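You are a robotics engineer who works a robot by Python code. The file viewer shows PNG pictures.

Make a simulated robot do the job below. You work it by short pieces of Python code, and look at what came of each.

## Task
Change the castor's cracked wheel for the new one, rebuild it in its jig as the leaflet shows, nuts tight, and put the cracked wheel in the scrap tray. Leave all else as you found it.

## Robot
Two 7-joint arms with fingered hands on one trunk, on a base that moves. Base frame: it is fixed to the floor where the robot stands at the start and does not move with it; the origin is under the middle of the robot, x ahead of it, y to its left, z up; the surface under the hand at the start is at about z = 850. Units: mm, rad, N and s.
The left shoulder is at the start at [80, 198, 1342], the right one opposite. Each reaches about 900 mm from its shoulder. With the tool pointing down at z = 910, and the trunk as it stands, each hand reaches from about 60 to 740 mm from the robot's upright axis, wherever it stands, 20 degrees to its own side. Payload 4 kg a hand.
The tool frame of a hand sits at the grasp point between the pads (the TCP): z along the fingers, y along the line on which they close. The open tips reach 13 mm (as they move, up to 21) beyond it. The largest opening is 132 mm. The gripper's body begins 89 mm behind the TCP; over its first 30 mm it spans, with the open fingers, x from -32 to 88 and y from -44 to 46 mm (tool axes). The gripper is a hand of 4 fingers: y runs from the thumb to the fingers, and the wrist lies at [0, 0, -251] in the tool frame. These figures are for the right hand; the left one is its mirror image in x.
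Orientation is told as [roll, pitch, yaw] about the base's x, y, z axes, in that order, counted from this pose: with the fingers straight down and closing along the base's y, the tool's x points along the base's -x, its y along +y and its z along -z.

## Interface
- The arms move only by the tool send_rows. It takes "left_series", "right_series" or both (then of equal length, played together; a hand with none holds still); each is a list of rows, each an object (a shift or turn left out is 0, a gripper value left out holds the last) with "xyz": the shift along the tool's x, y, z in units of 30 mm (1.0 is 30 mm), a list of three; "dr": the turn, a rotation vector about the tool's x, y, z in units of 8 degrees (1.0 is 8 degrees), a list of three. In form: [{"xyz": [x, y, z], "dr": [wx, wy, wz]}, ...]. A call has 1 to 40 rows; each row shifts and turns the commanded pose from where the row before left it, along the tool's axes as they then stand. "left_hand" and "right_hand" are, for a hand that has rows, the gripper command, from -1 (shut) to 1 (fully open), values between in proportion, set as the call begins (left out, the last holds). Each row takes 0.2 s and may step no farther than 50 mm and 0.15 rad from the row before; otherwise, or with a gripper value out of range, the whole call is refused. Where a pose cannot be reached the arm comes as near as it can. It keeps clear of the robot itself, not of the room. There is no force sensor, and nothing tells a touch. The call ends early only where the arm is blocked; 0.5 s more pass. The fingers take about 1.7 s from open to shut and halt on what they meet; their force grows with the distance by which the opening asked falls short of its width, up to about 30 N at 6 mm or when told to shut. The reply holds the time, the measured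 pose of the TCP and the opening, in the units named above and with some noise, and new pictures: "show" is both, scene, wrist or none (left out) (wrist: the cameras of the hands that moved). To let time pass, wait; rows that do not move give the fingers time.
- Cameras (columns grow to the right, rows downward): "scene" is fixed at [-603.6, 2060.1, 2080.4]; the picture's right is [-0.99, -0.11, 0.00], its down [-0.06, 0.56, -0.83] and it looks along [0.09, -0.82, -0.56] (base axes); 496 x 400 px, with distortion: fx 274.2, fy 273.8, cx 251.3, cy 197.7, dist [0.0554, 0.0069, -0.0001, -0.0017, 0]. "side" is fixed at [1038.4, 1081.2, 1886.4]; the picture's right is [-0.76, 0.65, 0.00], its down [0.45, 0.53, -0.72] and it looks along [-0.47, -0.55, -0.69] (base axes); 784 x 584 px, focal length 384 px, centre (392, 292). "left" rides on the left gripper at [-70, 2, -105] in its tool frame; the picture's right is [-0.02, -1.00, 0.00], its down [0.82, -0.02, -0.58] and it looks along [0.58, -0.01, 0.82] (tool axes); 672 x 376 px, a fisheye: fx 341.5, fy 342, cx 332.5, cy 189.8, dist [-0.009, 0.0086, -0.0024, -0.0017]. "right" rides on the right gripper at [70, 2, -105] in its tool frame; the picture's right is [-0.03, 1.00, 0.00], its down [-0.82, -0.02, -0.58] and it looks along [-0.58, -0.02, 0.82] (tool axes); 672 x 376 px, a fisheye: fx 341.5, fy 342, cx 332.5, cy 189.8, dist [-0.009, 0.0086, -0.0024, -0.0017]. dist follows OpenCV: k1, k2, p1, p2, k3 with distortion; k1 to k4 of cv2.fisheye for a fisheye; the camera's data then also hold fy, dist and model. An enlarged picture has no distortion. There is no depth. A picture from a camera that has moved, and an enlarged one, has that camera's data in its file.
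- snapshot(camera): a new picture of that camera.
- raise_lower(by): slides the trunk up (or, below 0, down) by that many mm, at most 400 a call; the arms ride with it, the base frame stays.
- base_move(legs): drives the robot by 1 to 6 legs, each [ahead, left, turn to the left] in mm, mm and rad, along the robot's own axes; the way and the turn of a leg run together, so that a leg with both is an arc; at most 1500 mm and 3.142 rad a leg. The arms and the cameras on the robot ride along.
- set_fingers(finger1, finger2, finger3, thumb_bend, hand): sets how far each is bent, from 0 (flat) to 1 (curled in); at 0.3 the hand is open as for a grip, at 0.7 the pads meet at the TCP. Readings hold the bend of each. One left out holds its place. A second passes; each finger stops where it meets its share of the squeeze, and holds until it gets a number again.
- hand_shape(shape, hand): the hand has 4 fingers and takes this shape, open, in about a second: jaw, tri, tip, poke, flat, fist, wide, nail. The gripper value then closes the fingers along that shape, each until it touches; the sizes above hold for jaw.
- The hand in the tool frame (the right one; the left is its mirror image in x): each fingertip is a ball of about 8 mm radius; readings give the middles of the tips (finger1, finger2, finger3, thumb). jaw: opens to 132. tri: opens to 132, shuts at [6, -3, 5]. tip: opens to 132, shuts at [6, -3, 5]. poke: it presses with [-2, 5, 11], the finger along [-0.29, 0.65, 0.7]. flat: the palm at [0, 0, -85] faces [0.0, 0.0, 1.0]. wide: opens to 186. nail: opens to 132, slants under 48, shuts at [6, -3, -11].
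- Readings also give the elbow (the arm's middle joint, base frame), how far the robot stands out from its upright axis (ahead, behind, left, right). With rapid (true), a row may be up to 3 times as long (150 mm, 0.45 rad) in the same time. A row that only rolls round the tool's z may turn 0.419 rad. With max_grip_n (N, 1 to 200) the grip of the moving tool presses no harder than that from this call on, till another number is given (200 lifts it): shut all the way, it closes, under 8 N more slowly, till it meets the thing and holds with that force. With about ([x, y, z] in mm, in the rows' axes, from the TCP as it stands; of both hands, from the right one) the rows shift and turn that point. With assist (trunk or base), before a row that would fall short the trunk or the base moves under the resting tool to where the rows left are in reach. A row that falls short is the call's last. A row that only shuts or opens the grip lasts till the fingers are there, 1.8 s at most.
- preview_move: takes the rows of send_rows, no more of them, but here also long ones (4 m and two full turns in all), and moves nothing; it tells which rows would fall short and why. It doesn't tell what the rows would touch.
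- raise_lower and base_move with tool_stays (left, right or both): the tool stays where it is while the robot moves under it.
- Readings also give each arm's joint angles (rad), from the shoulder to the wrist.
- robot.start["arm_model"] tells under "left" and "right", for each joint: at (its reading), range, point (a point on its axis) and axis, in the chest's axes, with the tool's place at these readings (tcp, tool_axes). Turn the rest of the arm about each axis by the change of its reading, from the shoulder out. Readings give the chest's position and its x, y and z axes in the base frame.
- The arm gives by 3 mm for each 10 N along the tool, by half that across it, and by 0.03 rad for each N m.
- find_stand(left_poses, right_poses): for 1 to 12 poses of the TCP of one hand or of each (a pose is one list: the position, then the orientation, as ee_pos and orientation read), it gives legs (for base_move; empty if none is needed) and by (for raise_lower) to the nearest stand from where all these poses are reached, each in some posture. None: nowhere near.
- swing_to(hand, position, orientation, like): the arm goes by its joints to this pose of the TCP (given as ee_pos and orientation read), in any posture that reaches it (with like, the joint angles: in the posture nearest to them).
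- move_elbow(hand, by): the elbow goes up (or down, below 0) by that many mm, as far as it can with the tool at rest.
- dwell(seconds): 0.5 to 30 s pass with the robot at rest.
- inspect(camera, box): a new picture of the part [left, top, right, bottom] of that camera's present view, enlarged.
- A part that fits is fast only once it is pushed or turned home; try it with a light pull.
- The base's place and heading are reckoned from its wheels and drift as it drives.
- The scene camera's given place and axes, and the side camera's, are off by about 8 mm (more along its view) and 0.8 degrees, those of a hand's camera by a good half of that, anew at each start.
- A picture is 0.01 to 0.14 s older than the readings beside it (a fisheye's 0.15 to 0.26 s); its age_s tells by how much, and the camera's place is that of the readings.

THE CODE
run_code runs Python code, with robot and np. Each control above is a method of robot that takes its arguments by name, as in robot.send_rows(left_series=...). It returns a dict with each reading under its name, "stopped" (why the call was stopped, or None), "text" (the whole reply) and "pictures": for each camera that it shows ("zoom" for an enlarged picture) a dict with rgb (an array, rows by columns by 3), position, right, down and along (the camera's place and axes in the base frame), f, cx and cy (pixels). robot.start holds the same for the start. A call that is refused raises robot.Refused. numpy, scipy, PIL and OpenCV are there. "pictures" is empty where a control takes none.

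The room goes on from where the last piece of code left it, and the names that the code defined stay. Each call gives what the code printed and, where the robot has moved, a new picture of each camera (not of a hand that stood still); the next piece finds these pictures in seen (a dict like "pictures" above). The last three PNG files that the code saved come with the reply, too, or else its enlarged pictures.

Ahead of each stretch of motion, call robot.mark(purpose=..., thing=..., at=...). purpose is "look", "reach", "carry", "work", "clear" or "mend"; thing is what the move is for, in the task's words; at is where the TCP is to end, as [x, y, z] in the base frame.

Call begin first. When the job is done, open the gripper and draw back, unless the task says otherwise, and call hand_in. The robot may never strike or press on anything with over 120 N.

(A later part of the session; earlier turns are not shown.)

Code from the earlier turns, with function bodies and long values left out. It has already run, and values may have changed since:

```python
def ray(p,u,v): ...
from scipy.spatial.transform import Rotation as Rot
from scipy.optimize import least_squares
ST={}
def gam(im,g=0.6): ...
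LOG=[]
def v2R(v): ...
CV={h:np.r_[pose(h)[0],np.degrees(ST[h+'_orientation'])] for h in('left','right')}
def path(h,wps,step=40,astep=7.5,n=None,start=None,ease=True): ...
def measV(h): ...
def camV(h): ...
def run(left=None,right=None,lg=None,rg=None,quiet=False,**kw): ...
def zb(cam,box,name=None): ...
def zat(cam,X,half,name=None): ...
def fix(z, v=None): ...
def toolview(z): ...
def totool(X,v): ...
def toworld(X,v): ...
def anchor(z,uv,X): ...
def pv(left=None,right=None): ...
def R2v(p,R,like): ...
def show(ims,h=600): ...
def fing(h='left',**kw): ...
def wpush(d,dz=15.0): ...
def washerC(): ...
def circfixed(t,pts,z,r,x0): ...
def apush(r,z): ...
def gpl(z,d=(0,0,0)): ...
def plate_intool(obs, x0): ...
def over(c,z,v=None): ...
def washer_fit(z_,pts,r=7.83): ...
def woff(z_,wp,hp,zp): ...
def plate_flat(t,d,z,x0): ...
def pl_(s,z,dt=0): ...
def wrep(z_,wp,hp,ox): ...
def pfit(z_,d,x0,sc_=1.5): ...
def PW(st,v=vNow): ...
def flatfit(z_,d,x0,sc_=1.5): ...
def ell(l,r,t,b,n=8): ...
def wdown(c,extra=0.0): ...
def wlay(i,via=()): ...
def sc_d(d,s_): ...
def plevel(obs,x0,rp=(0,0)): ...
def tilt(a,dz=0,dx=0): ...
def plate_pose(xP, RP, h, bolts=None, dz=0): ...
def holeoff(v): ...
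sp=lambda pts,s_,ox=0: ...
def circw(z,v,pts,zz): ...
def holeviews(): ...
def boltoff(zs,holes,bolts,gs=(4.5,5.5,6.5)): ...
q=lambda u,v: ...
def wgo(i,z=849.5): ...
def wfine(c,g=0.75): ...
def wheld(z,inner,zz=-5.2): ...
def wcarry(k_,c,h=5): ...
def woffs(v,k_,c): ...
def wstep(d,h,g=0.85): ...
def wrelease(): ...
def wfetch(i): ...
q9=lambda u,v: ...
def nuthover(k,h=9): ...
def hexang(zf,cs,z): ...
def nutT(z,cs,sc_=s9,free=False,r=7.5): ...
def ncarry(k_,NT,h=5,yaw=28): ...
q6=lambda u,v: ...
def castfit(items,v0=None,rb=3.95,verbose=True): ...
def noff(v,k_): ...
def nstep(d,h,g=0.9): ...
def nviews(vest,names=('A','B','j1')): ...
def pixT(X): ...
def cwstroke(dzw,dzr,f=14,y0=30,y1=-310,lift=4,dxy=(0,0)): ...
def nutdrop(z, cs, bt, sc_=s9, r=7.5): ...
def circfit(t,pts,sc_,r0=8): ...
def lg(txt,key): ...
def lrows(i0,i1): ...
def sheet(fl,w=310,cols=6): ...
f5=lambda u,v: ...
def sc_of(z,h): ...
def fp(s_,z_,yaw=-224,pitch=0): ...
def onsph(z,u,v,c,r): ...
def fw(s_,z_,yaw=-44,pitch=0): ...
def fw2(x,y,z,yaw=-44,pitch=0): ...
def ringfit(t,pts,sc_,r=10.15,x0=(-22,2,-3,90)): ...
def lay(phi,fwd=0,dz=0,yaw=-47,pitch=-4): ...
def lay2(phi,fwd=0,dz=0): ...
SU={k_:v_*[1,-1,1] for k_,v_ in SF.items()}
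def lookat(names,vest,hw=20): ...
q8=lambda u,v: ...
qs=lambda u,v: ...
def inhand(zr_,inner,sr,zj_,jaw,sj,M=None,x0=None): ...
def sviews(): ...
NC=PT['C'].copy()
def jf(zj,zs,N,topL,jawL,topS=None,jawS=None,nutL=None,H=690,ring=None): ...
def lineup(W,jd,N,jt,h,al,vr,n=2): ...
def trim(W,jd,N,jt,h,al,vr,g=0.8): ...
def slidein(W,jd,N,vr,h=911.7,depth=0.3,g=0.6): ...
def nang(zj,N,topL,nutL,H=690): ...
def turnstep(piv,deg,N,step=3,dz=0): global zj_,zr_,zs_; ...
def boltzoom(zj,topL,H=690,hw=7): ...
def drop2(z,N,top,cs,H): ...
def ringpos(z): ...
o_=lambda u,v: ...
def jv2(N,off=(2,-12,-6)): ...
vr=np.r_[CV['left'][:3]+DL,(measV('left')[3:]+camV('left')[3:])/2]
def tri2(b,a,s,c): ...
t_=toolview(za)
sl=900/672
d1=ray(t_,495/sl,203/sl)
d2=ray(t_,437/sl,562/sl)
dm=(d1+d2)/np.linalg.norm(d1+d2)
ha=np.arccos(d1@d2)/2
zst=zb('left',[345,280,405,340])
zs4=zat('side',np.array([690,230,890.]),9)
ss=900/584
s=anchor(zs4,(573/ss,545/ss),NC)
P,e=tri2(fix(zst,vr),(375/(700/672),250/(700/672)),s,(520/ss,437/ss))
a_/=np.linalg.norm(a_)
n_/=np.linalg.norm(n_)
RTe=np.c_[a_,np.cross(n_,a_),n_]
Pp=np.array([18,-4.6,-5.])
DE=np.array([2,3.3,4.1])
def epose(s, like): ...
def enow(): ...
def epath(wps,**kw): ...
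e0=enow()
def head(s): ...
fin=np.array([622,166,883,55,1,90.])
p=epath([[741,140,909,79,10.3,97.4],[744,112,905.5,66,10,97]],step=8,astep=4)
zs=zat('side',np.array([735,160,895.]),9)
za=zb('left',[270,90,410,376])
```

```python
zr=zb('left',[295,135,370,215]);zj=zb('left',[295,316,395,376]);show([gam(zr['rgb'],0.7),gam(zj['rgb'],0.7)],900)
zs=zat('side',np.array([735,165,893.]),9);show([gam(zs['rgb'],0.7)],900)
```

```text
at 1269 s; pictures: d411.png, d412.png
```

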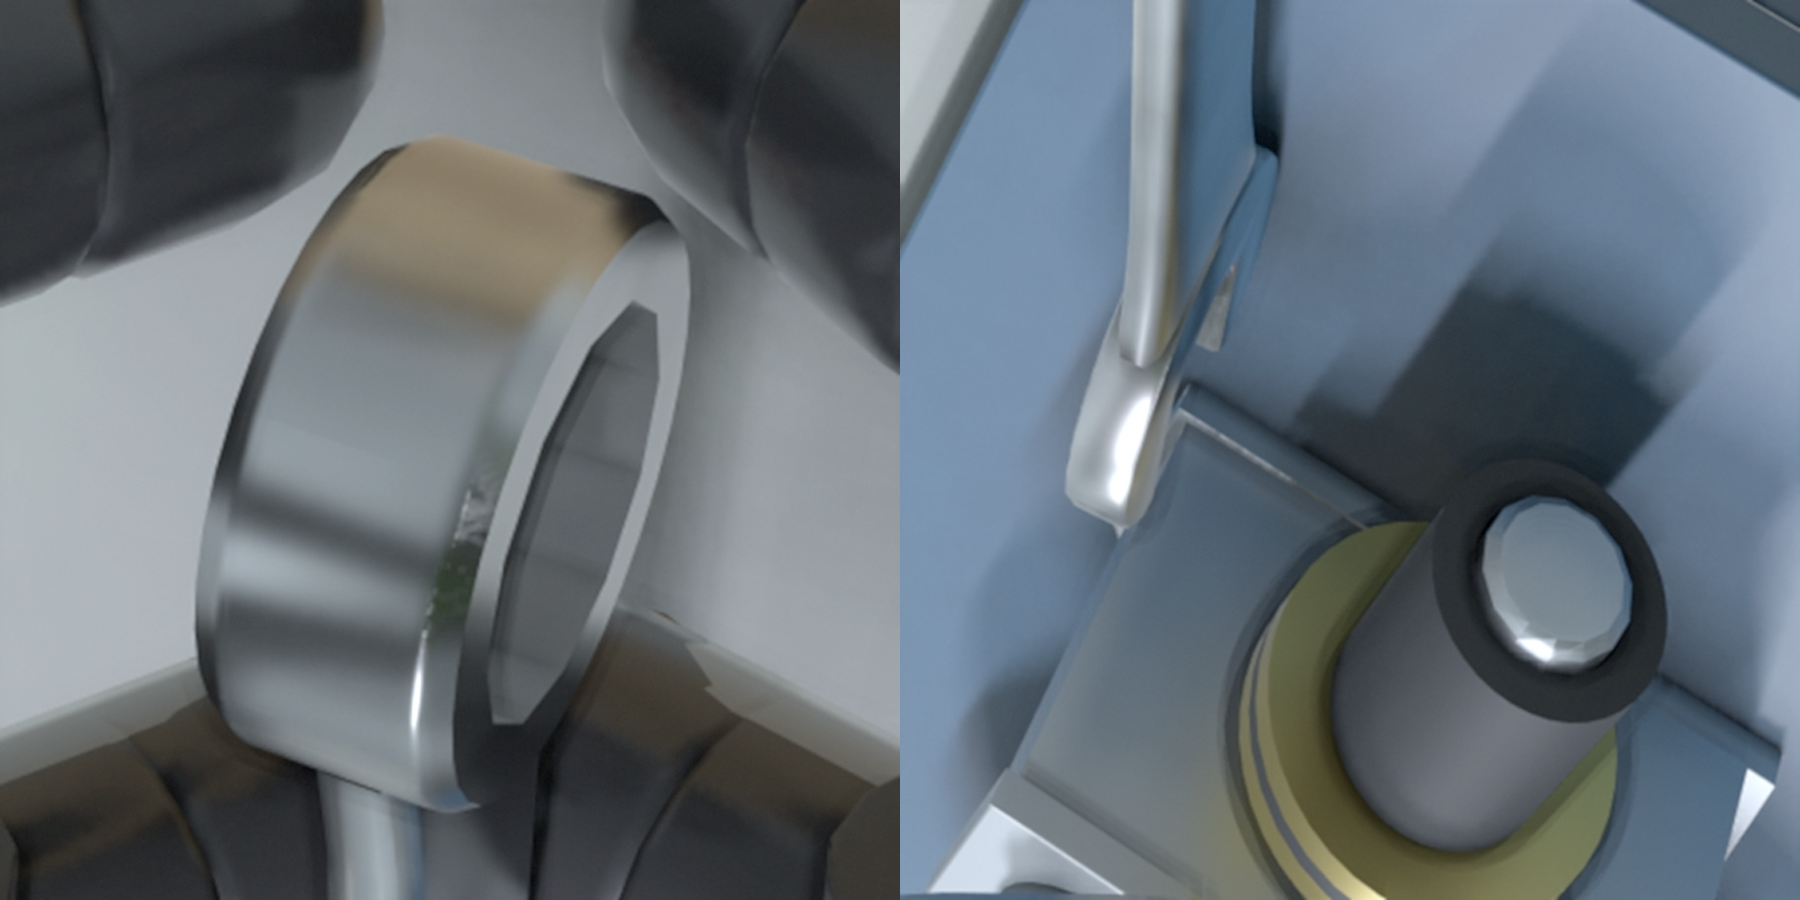

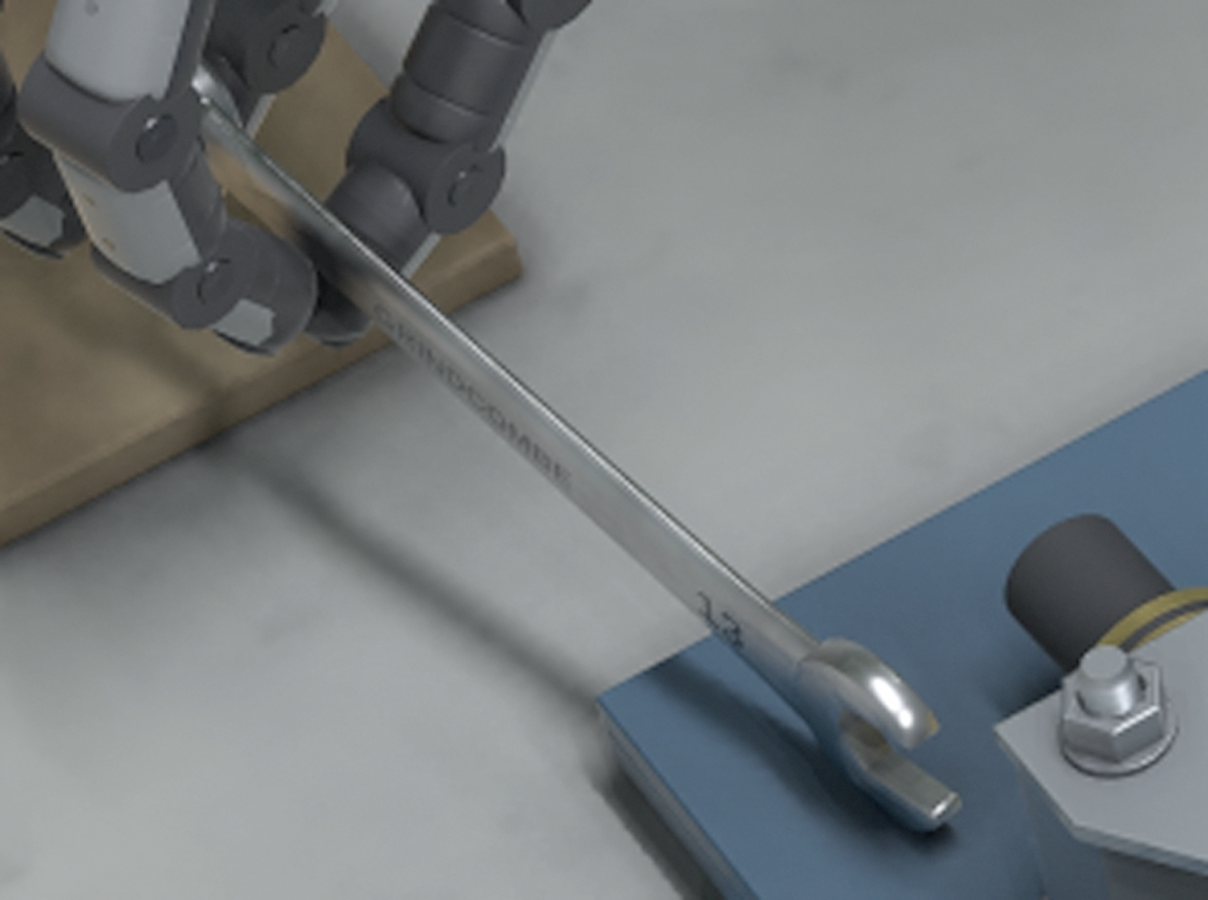

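```python
sl=900/672;ss=900/584
vr=np.r_[CV['left'][:3]+np.array([3.8,2,3.5]),(measV('left')[3:]+camV('left')[3:])/2]
STEM=np.array([690.9,220.3,888.5])
b=fix(zj,vr);d=ray(b,(1550-900)/sl,590/sl);o=STEM-b['position'];vr[:3]+=o-d*(o@d);print('hand d',(vr-CV['left']).round(1))
s=anchor(zs,(1104/ss,662/ss),NC);bj=fix(zj,vr);br=fix(zr,vr)
inner=[(635,300),(657,314),(658,380),(642,480),(602,590),(556,685),(522,722),(492,722),(488,655),(505,560),(543,445),(592,345)]
def f(x):
    R=Rot.from_euler('xyz',x[3:6],degrees=True).as_matrix();p=x[:3];E=[];n=R[:,2];c=p+R@SU['ringb']
    for u,v in inner:
        d=ray(br,u/sl,v/sl);Pq=br['position']+d*((c-br['position'])@n)/(d@n);w=Pq-c;e=w/np.linalg.norm(w)*7.5+c
        E.append(np.linalg.norm(np.cross(e-br['position'],d))*np.sign(np.linalg.norm(w)-7.5)/0.08)
    E+=list(np.cross(p+R@SU['tipB']-s['position'],ray(s,912/ss,748/ss))/0.8)
    E+=list(np.cross(p+R@SU['tipA']-s['position'],ray(s,936/ss,822/ss))/0.8)
    E+=list(np.cross(p+R@SU['tipB']-bj['position'],ray(bj,(1070-900)/sl,497/sl))/0.5)
    E+=list(np.cross(p+R@(SU['tipA']*[1,1,-1])-bj['position'],ray(bj,(1218-900)/sl,350/sl))/0.5)
    return np.array(E)
r=least_squares(f,[750,80,918,92,14,98],loss='soft_l1');xs=r.x;Rs=Rot.from_euler('xyz',xs[3:6],degrees=True).as_matrix()
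print(xs.round(1),np.abs(r.fun).round(1))
print('ring in tool',totool(xs[:3],vr).round(1),'head',(xs[:3]+Rs@[150,1.5,0]).round(1))
Vt=toworld(np.array([18,-4.2,3.6]),vr);print('V mid in spanner frame',(Rs.T@(Vt-xs[:3])).round(1),Vt.round(1))
```

```text
hand d [ 3.5  2.6  4.6  0.1 -0.   0.6]
  anchor side [-0.1  0.1 -0. ]
[749.5  83.8 915.3  89.7  13.3 100. ] [0.2 0.4 0.9 1.7 0.1 1.5 0.8 0.8 0.3 0.1 0.  0.4 0.3 0.3 0.4 0.6 0.8 0.8 1.7 0.1 0.3 1.  1.  1.5]
ring in tool [-10.1  -4.3 -13.1] head [724.  227.9 882.3]
V mid in spanner frame [ 30.7 -10.4   4.3] [749.1 111.6 898.2]
at 1269 s; pictures: none, as the robot has not moved
```

```python
DE=np.array([3.5,2.6,4.6]);Vm=np.array([18,-4.2,3.6])
Rs2=Rot.from_euler('xyz',[90,3.5,100],degrees=True).as_matrix()
Hc=xs[:3]+Rs@[150,1.5,0]
Vf=Hc+Rs2@(np.array([30.7,-10.4,4.3])-[150,1.5,0])
dw=Rs2@np.array([-34.8,10.4,-4.3]);dw/=np.linalg.norm(dw)
dt=np.array([-18,-4.2,5.8])-Vm;dt/=np.linalg.norm(dt)
Rh=v2R(CV['left']);d0=Rh@dt;ax=np.cross(d0,dw);ang=np.arcsin(np.linalg.norm(ax));ax/=np.linalg.norm(ax)
print(Vf.round(1),np.degrees(ang),(Rh.T@ax).round(2))
V0=toworld(Vm,CV['left'])+DE;p=[];like=CV['left']
for f_ in (0.07,0.22,0.4,0.6,0.78,0.93,1):
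    R=Rot.from_rotvec(ax*ang*f_).as_matrix()@Rh;like=R2v(V0+(Vf-V0)*f_-R@Vm-DE,R,like);p.append(like)
print(p[-1].round(1))
if pv(left=p):
    robot.mark(purpose='mend',thing='spanner (take its ring with the rear fingers)',at=[float(a) for a in p[-1][:3]])
    fing(finger1=0.64,thumb_bend=0.59)
    run(left=p+[p[-1]]*2);print(ST['left_fingertips'])
    zs=zat('side',np.array([735,165,885.]),9);za=zb('left',[270,80,400,230]);show([gam(zs['rgb'],0.7),gam(za['rgb'],0.7)],760)
```

```text
[749.1 110.7 877.7] 23.08777124741057 [ 0.01 -0.99  0.15]
[748.1  93.6 884.9  25.7 -23.2 -88.8]
every row is in reach
  1270.0 left [[-17.6, 18.4, 4.9], [18.0, 2.2, 1.7], [17.6, -14.5, 6.3], [-17.9, -26.0, 5.9]] err [ 3.9  1.1  3.7  0.2 -0.   0.6]
1272.1 l cmd [748.1  93.6 884.9  25.7 -23.2 -88.8] err [ 2.69  1.32  4.03  0.33 -0.17  0.28] camerr [ 3.7   1.8   3.12  0.28 -0.19  0.2 ] w 29.4 q [-0.026, -0.627, 1.318, 1.234, 0.866, -1.714, 0.71] chestz 1267.8
[[-17.6, 18.4, 4.9], [18.0, 2.2, 1.7], [17.9, -11.2, 5.4], [-17.9, -26.0, 5.9]]
at 1272 s; pictures: scene, left, side, d413.png
```

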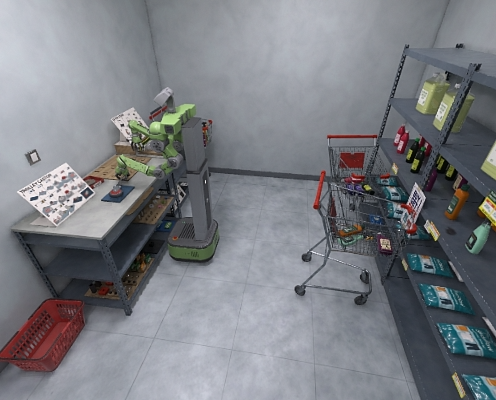

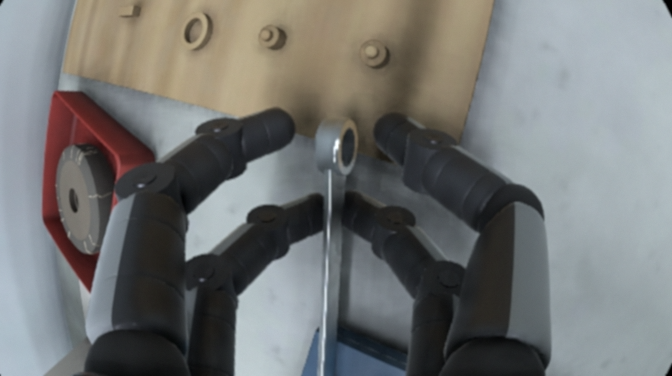

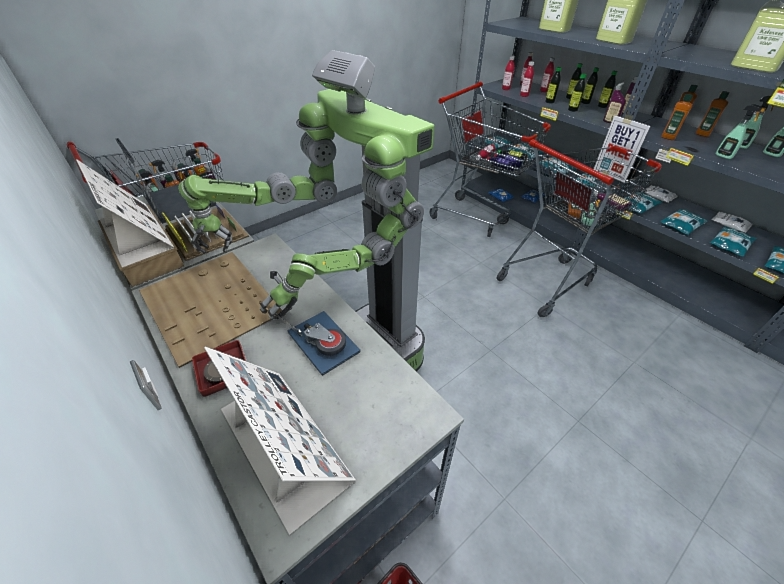

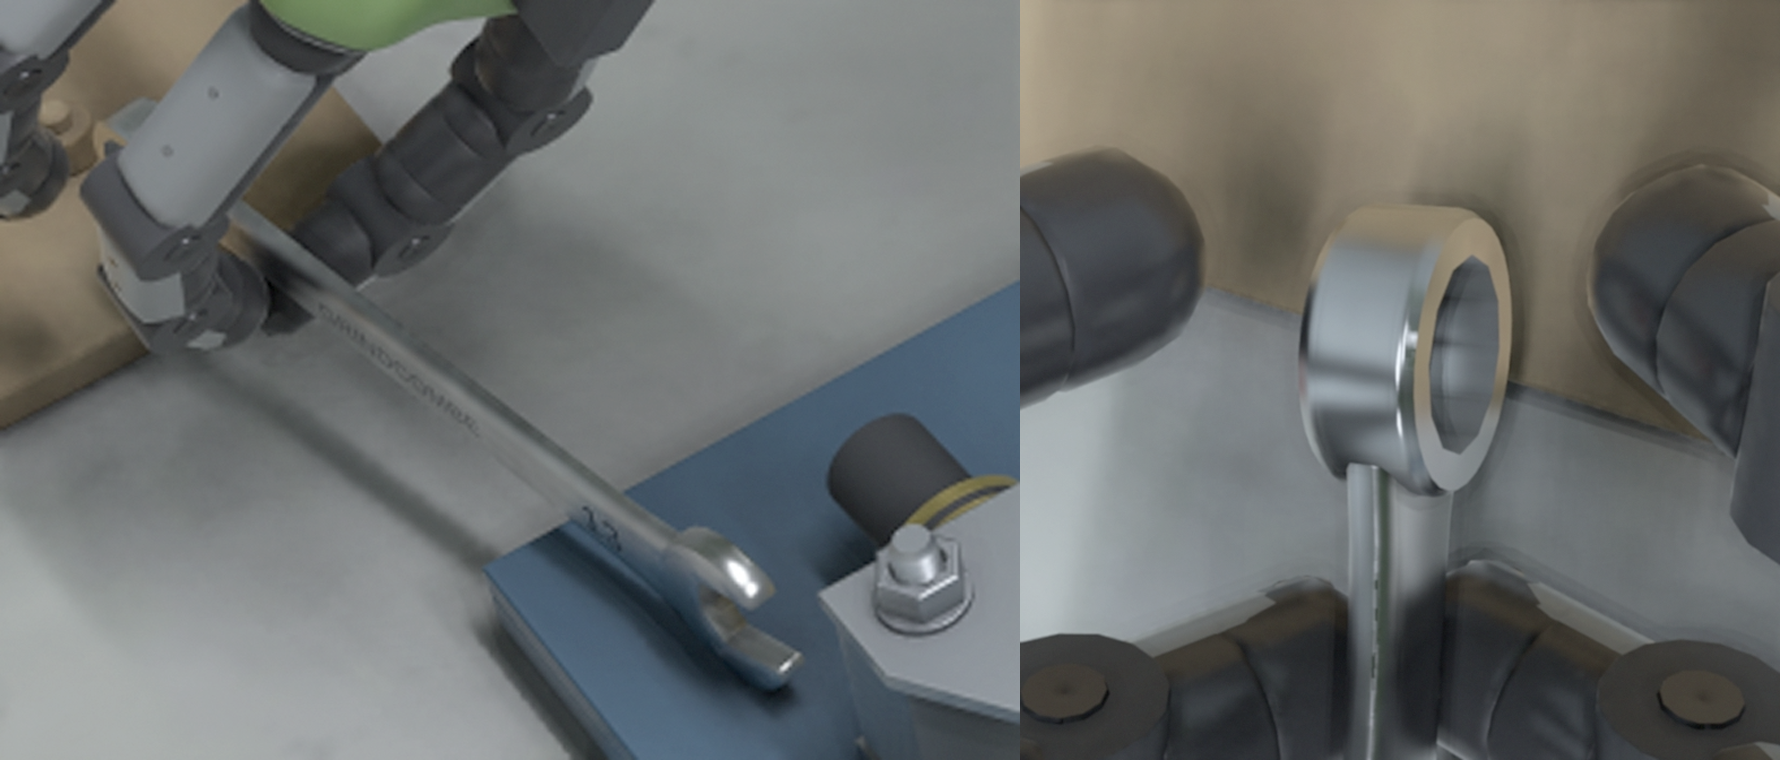

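```python
zr=zb('left',[300,108,375,183]);show([gam(zr['rgb'],0.7)],900)
def ringfit(z,inner,sl,off=0,x0=(-12,-4,5,-23,0),face=-1):
    t=toolview(z)
    def geo(x):
        n=Rot.from_euler('xz',x[3:5],degrees=True).apply([0,1,0]);return n,x[:3]+face*4.2*n
    def f(x):
        n,c=geo(x);E=[]
        for u,v in inner:
            d=ray(t,(u-off)/sl,v/sl);Pq=t['position']+d*((c-t['position'])@n)/(d@n);w=Pq-c;e=w/np.linalg.norm(w)*7.5+c
            E.append(np.linalg.norm(np.cross(e-t['position'],d))*np.sign(np.linalg.norm(w)-7.5)/0.08)
        return np.array(E)
    r=least_squares(f,x0);print('ring',r.x.round(1),'res',np.abs(r.fun).max().round(1));return r.x
ringfit(za,[(1473,258),(1490,272),(1498,310),(1497,365),(1487,410),(1468,440),(1452,450),(1437,432),(1429,385),(1433,335),(1447,285)],760/672,1020,x0=(-12,-4,5,23,0))
print(pixT([-17.6,10.4,4.9]),pixT([-17.9,-18,5.9]))
```

```text
ring [-9.1 -6.2 10.6 23.2 -7.9] res 2.1
(np.float64(294.11299471117906), np.float64(132.25475337832964)) (np.float64(371.68810255785877), np.float64(132.4333007975566))
at 1272 s; pictures: d414.png
```

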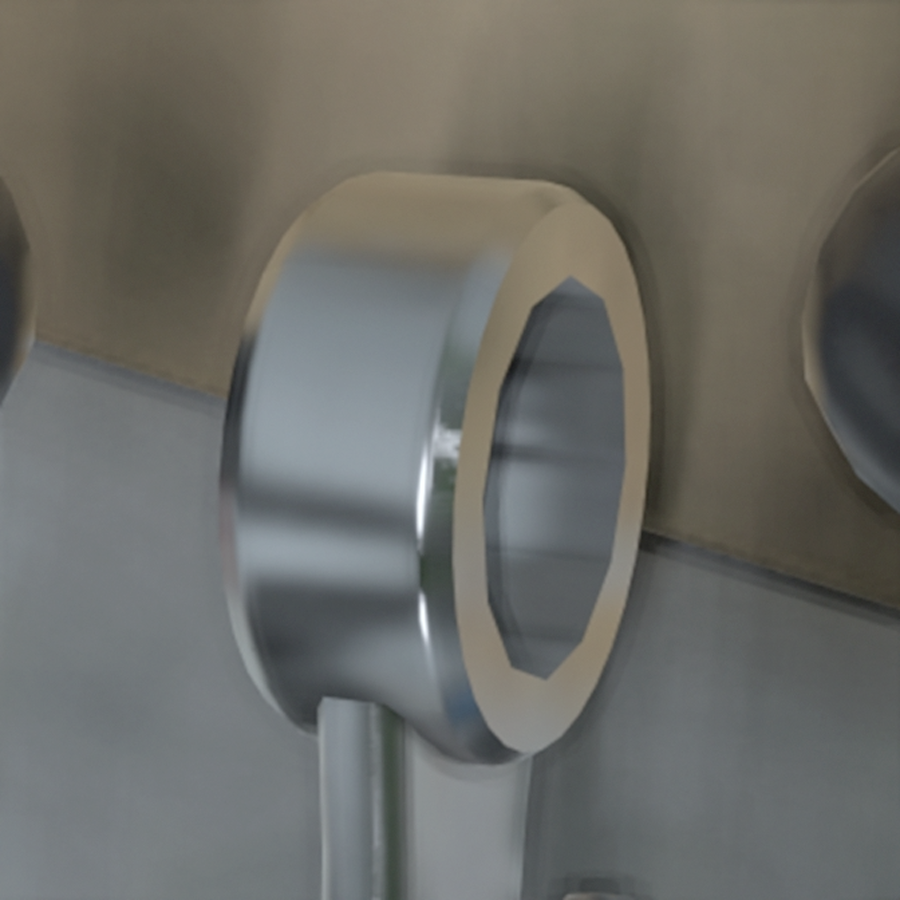

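```python
x_=ringfit(zr,[(571,276),(603,300),(622,365),(625,460),(612,555),(583,640),(547,680),(511,667),(488,603),(483,505),(497,405),(531,315)],900/672,0,x0=(-12,-4,5,23,0))
t_=toolview(zr);sl=900/672
d1=ray(t_,470/sl,176/sl);d2=ray(t_,415/sl,750/sl);dm=(d1+d2)/np.linalg.norm(d1+d2);ha=np.arccos(d1@d2)/2
for Rr in (10.15,10.6): print('ring centre',(t_['position']+dm*Rr/np.sin(ha)).round(1))
```

```text
ring [-11.9  -5.8   4.9  22.2  -7.9] res 0.8
ring centre [-15.3  -5.2  -0.9]
ring centre [-12.7  -5.4   3.8]
at 1272 s; pictures: none, as the robot has not moved
```

```python
fing(finger1=0.75,thumb_bend=0.68)
zs=zat('side',np.array([735,165,885.]),9);za=zb('left',[270,80,400,230]);show([gam(zs['rgb'],0.7),gam(za['rgb'],0.7)],760)
```

```text
1273.3 left [[-18.5, 5.4, 1.8], [18.0, 2.2, 1.7], [17.7, -11.7, 5.2], [-19.1, -7.2, 3.4]] err [ 2.6  1.3  3.9  0.2 -0.1  0.3]
at 1273 s; pictures: scene, left, side, d415.png
```

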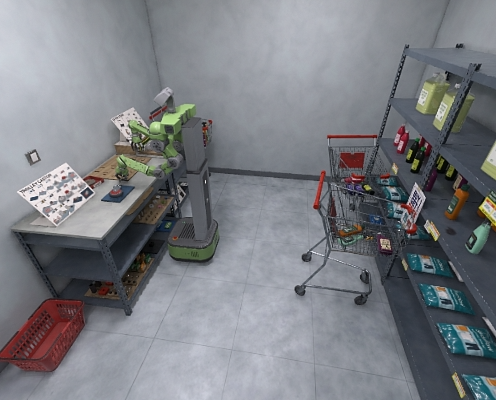

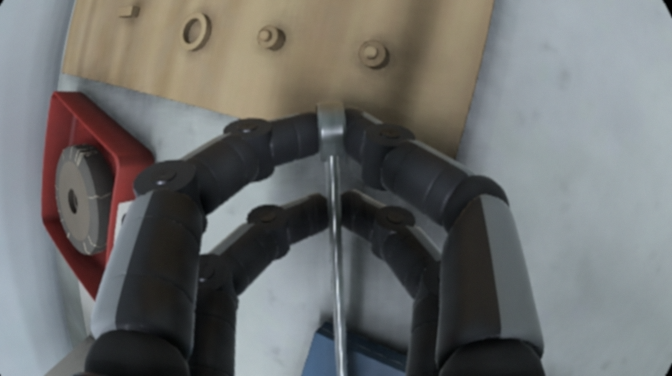

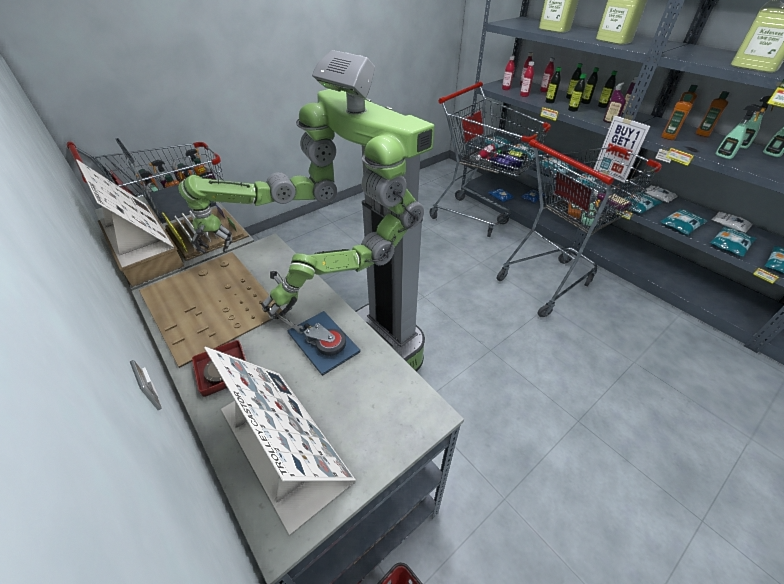

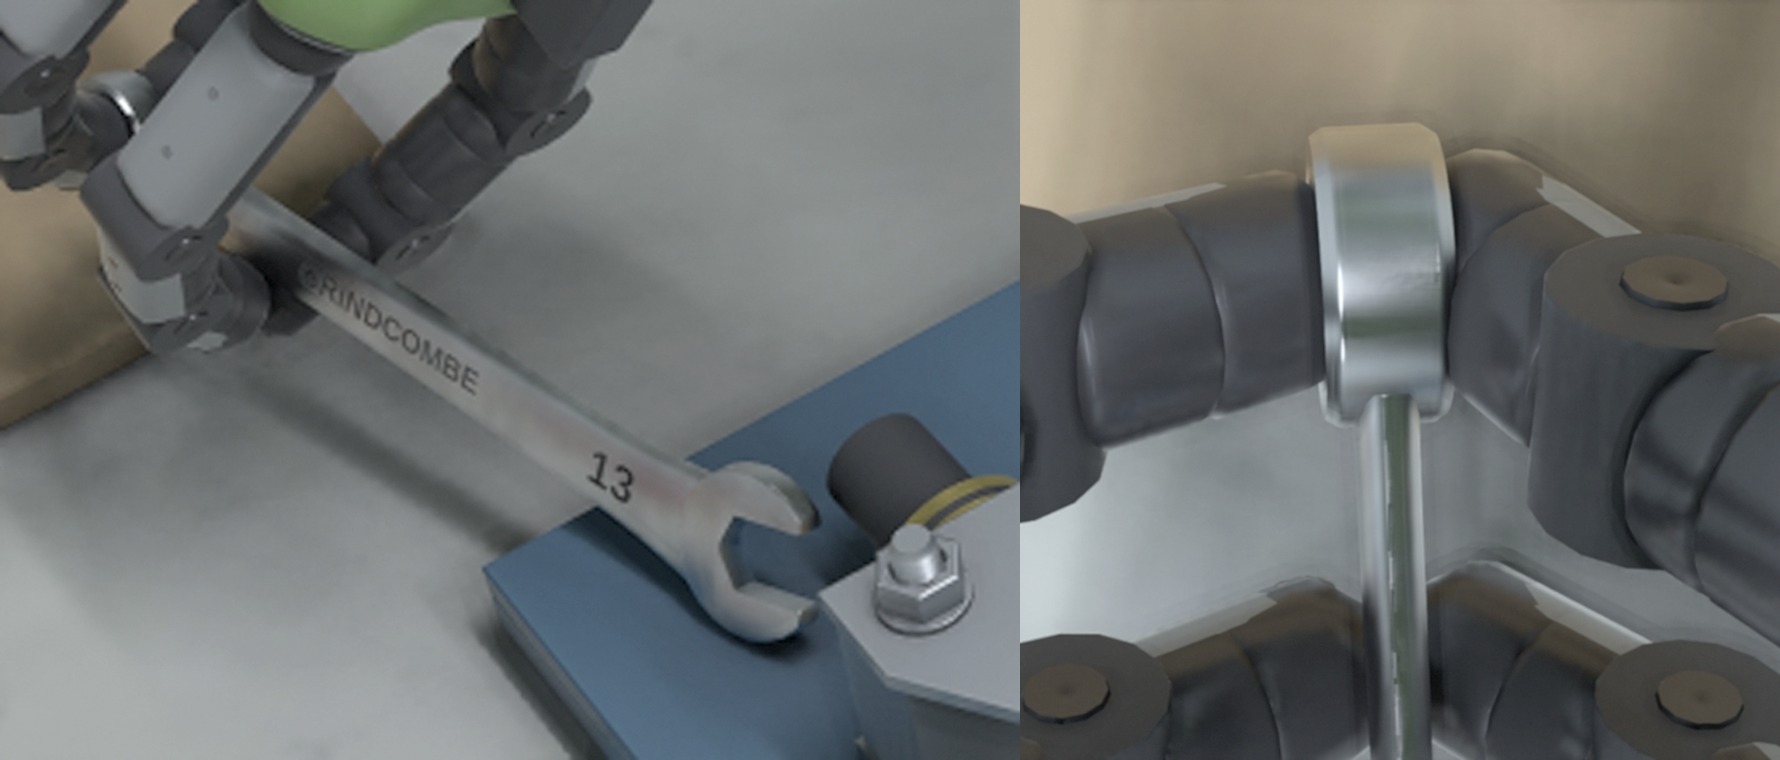

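```python
ss=760/584
s=anchor(zs,(911/ss,540/ss),NC)
vr=np.r_[CV['left'][:3]+np.array([2.9,2.3,4.4]),(measV('left')[3:]+camV('left')[3:])/2]
ta=fix(za,vr)
def f(x):
    R=Rot.from_euler('xyz',x[3:6],degrees=True).as_matrix();p=x[:3];E=[]
    for k_,uv in {'tipA':(808,610),'tipB':(806,528),'cA':(722,578),'cB':(734,517)}.items():
        E+=list(np.cross(p+R@SU[k_]-s['position'],ray(s,uv[0]/ss,uv[1]/ss))/0.8)
    E+=list((p-toworld(np.array([-18.8,-1.5,2.8]),vr))/0.8)
    # handle's top edge in the wrist picture
    Rt=v2R(vr).T@R;pt=totool(p,vr);t=toolview(za)
    for u,v in [(1390,420),(1402,755)]:
        d=ray(t,(u-1020)/(760/672),v/(760/672));nn=np.cross(d,Rt[:,0]);nn/=np.linalg.norm(nn);E.append((pt+Rt@[0,5,0]-t['position'])@nn/0.3)
    E.append((Rt[2,2])/0.05)
    return np.array(E)
r=least_squares(f,[750,80,892,66,4,101],loss='soft_l1');xs=r.x;Rs=Rot.from_euler('xyz',xs[3:6],degrees=True).as_matrix()
print(xs.round(1),np.abs(r.fun).round(1));print('head',(xs[:3]+Rs@[150,1.5,0]).round(1),'tipB',(xs[:3]+Rs@SU['tipB']).round(1))
RTe=v2R(vr).T@Rs;Pp=totool(xs[:3],vr);DE=np.array([2.9,2.3,4.4]);print(RTe.round(2),Pp.round(1),enow().round(1))
```

```text
anchor side [-0.3 -0.   0.1]
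[749.7  76.7 893.4  65.6   5.1 104.1] [0.2 1.1 0.9 0.2 0.3 0.3 2.1 0.8 1.3 0.8 0.8 0.4 2.  0.8 0.5 0.3 0.3 0.8]
head [712.8 221.6 881.4] tipB [708.8 231.2 891.7]
[[ 0.93 -0.37  0.05]
 [-0.06 -0.02  1.  ]
 [-0.37 -0.93 -0.04]] [-19.2  -3.2   2.6] [749.6  76.7 893.4  65.7   5.  103.7]
at 1273 s; pictures: none, as the robot has not moved
```

```python
fin=np.array([624,130,881.5,46,0.6,90.])
p=epath([[750,73,908,64,3.5,103],[736,76,926,60,2,100],[665,84,924,53,1.5,94],[626,116,898,47,1,90.5],fin+[0,0,3,0,0,0],fin],step=22,astep=6)
print(len(p),p[-1].round(1))
vv=p[-1].copy();vv[:3]+=DE
for nm,Pt,rr in [('V',Vm,0),('f3 DIP',(18,-35,-15),10),('f3 PIP',(18,-50,-45),12),('f3 tip',(18,-11.7,5.2),8),('th DIP open',(-18,-47,-15),10),('th tip',(-18,-26,6),8),('body',(32,-46,-89),0)]:
    print(nm,(toworld(np.array(Pt,float),vv)-[0,0,rr]).round(1))
if pv(left=p):
    robot.mark(purpose='mend',thing='spanner (lay it flat on the jig to grip anew)',at=[float(a) for a in p[-1][:3]])
    run(left=p[:-1]+[p[-2]]*2);print(ST['left_fingertips'],enow().round(1))
    zs=zat('side',np.array([630,215,880.]),35);za=zb('left',[270,246,400,376]);show([gam(zs['rgb'],0.7),gam(za['rgb'],0.7)],760)
```

```text
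10 [ 627.5  146.3  876.5   44.6  -13.8 -107.6]
V [634.9 164.1 871.3]
f3 DIP [600.9 172.8 853.2]
f3 PIP [571.4 184.9 861.7]
f3 tip [630.4 164.  857.1]
th DIP open [581.6 140.2 853.6]
th tip [609.8 131.1 855.3]
body [551.3 214.1 903.5]
left hand would fall short: row 9, 10 (row 9: the arm would meet the robot's body; short by 20.0 mm and 0.035 rad; the last pose is in reach with the trunk moved by -50.0 mm; with assist the robot looks for a place from which the rows are in reach)
at 1273 s; pictures: scene, side
```

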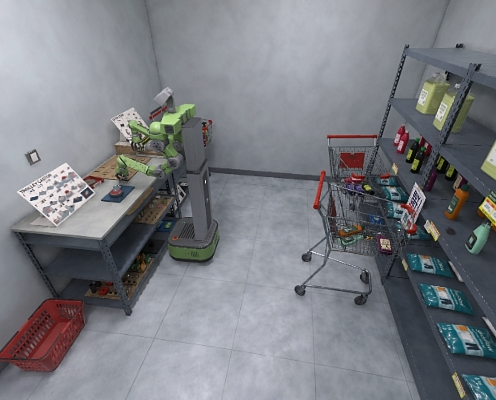

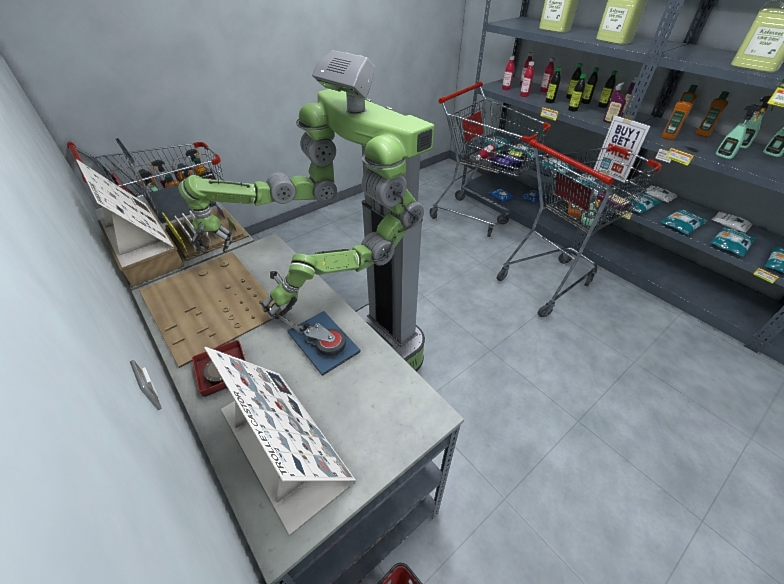

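```python
for fin in [np.array([624,128,882.,54,0.2,90.]),np.array([630,129,882.,54,0.2,93.]),np.array([630,129,882.5,58,0.2,93.])]:
    p=epath([[750,73,908,65,3.5,103],[736,76,926,63,2,101],[668,84,924,58,1.5,96],fin+[2,-14,17,1,0.5,0.5],fin+[0,0,3,0,0,0],fin],step=22,astep=6)
    print(len(p),p[-1].round(1));pv(left=p)
```

```text
10 [ 627.4  144.3  876.3   36.5  -15.7 -105.6]
every row is in reach
10 [ 632.4  145.6  876.3   36.5  -15.7 -102.6]
every row is in reach
10 [ 632.3  145.6  876.3   32.5  -16.7 -101.5]
every row is in reach
at 1273 s; pictures: scene, side
```

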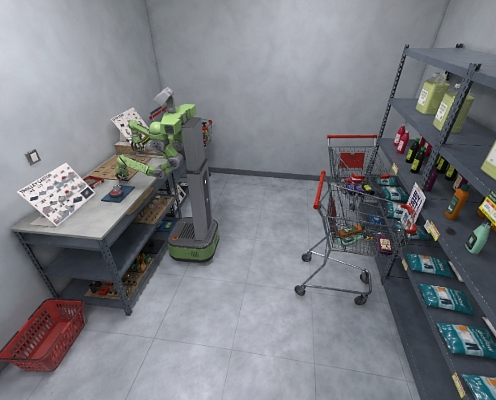

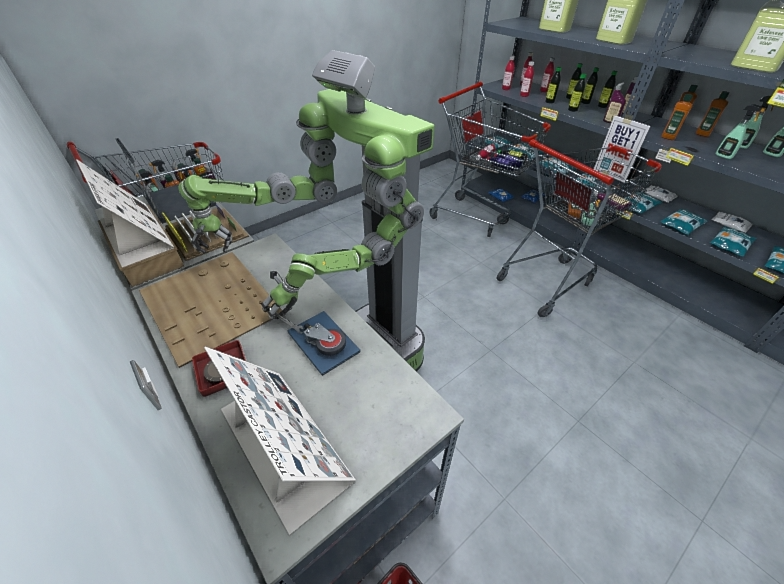

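```python
fin=np.array([630,128,882.,54,0.2,92.])
p=epath([[750,73,908,65,3.5,103],[736,76,926,63,2,101],[668,84,924,58,1.5,96],fin+[2,-14,19,1,0.5,0.5],fin+[0,0,5,0,0,0]],step=22,astep=6)
robot.mark(purpose='mend',thing='spanner (lay it flat on the jig to grip anew)',at=[float(a) for a in p[-1][:3]])
run(left=p+[p[-1]]*2);print(ST['left_fingertips'],enow().round(1))
zs=zat('side',np.array([630,215,880.]),35);za=zb('left',[270,246,400,376]);show([gam(zs['rgb'],0.7)],900);show([gam(za['rgb'],0.7)],760)
```

```text
!! stopped in row 9 (left hand): the arm was blocked (arm near the robot's body); the commanded pose is now the measured one []
1276.2 l cmd [ 646.7  114.6  912.1   34.4  -17.1 -100.5] err [0. 0. 0. 0. 0. 0.] camerr [ 3.01  0.28  0.35 -0.03 -0.1  -0.09] w 3.4 q [0.047, -1.068, 1.251, 1.761, 0.885, -1.672, 0.41] chestz 1273.1
[[-17.7, 3.1, 1.0], [18.4, 2.3, 3.1], [17.7, -12.1, 6.2], [-19.0, -13.9, 7.0]] [644.9  97.9 918.4  56.3   1.1  94.6]
at 1276 s; pictures: scene, left, side, d416.png, d417.png
```

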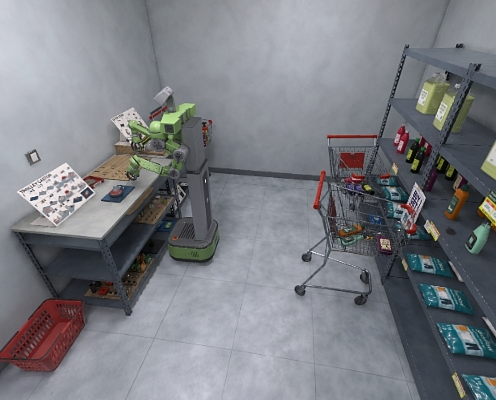

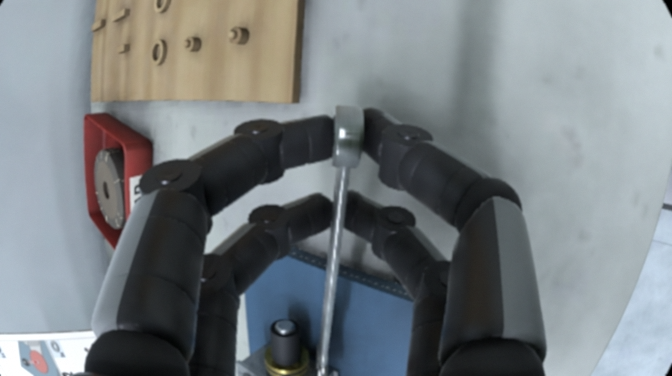

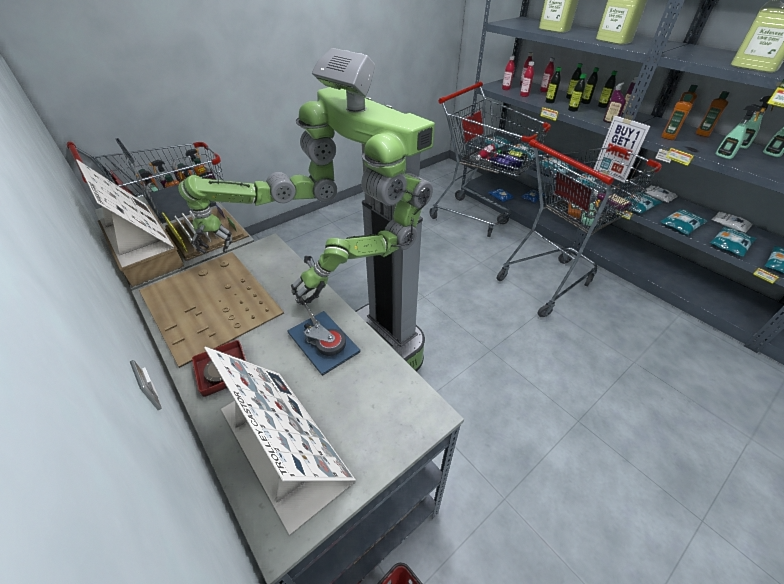

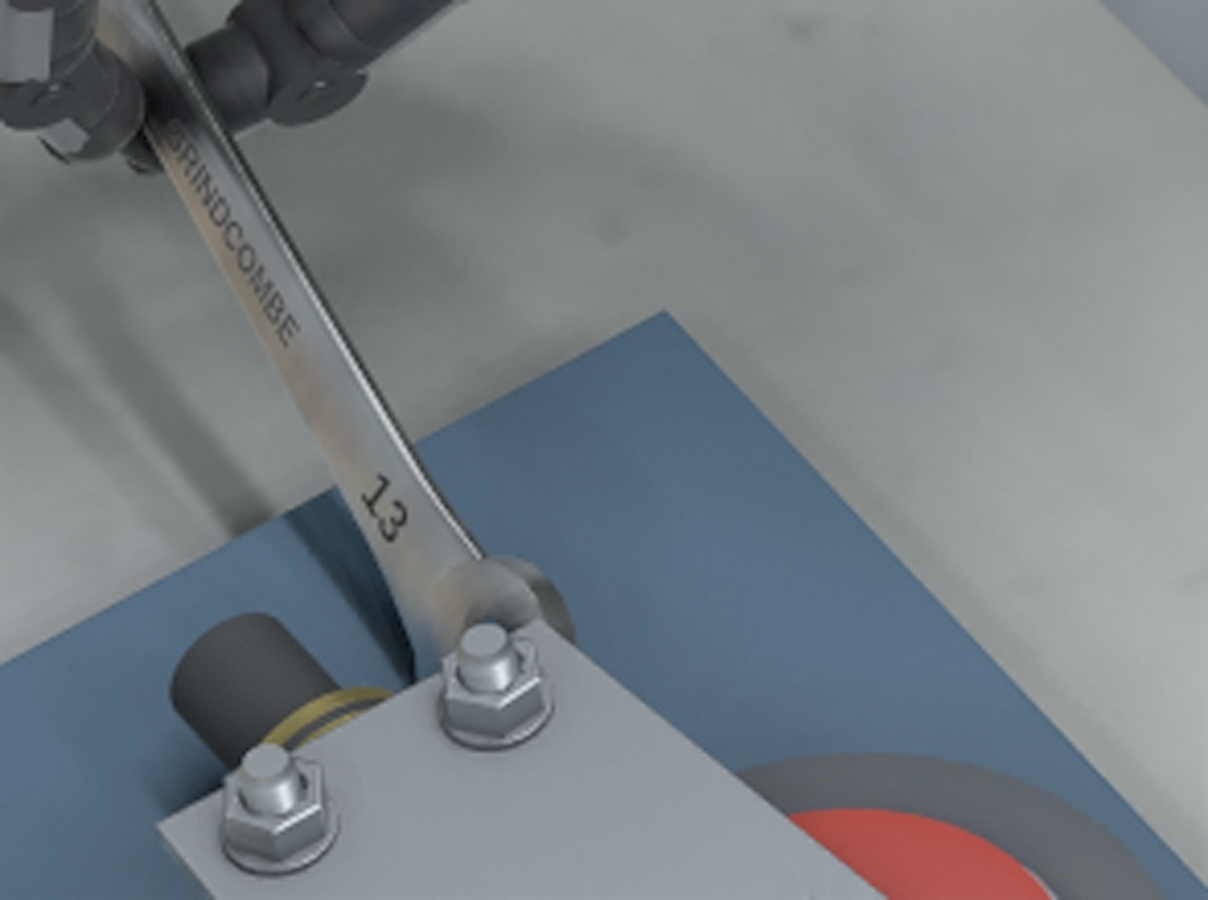

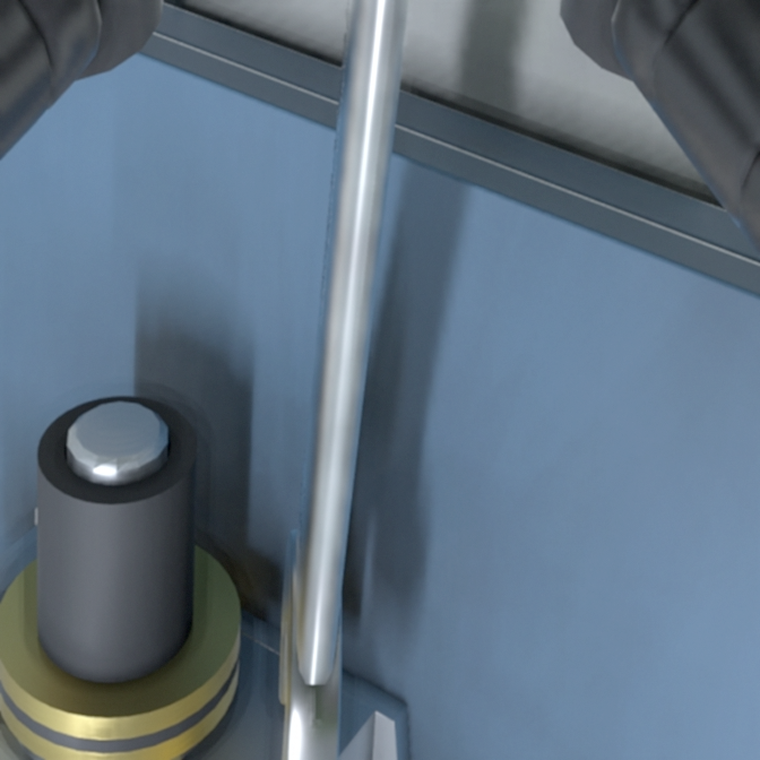

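```python
print(LOG[-1][:900])
zr=zb('left',[295,90,405,230]);zj=zb('left',[270,316,380,376]);show([gam(zr['rgb'],0.7),gam(zj['rgb'],0.7)],900)
zs=zat('side',np.array([650,160,900.]),40);show([gam(zs['rgb'],0.7)],900)
```

```text
time_s: 1276.2
left_ee_pos: [646.7, 114.6, 912.1]
left_orientation: [0.601, -0.299, -1.754]
left_grip_width: 3.4
left_shape: fingers
left_bend: [0.74, 0.73, 0.67, 0.68]
left_fingertips: [[-17.7, 3.1, 1.0], [18.4, 2.3, 3.1], [17.7, -12.1, 6.2], [-19.0, -13.9, 7.0]]
left_joint angles: [0.047, -1.068, 1.251, 1.761, 0.885, -1.672, 0.41]
left_elbow: [222.2, 188.2, 1031.5]
right_ee_pos: [771.3, -293.4, 964.2]
right_orientation: [-0.009, 0.073, -2.178]
right_grip_width: 61.3
right_shape: nail
right_bend: [0.52, 0.52, 0.52, 0.4]
right_fingertips: [[18.5, 38.4, -1.6], [-18.0, 38.7, -2.0], [-18.1, -39.2, -2.0], [18.8, -39.2, -1.5]]
right_joint angles: [0.222, 0.038, 1.539, 0.349, 1.019, -2.447, 1.351]
right_elbow: [470.6, -240.8, 1143.0]
left joints allow a turn about the tool's z of: [3.665, -2.618]
trunk travel left (down, up): [-683.0, 157.0]
robot x, y, heading: [223.8, -7.3, -0.011]
stands ou
at 1276 s; pictures: d418.png, d419.png
```

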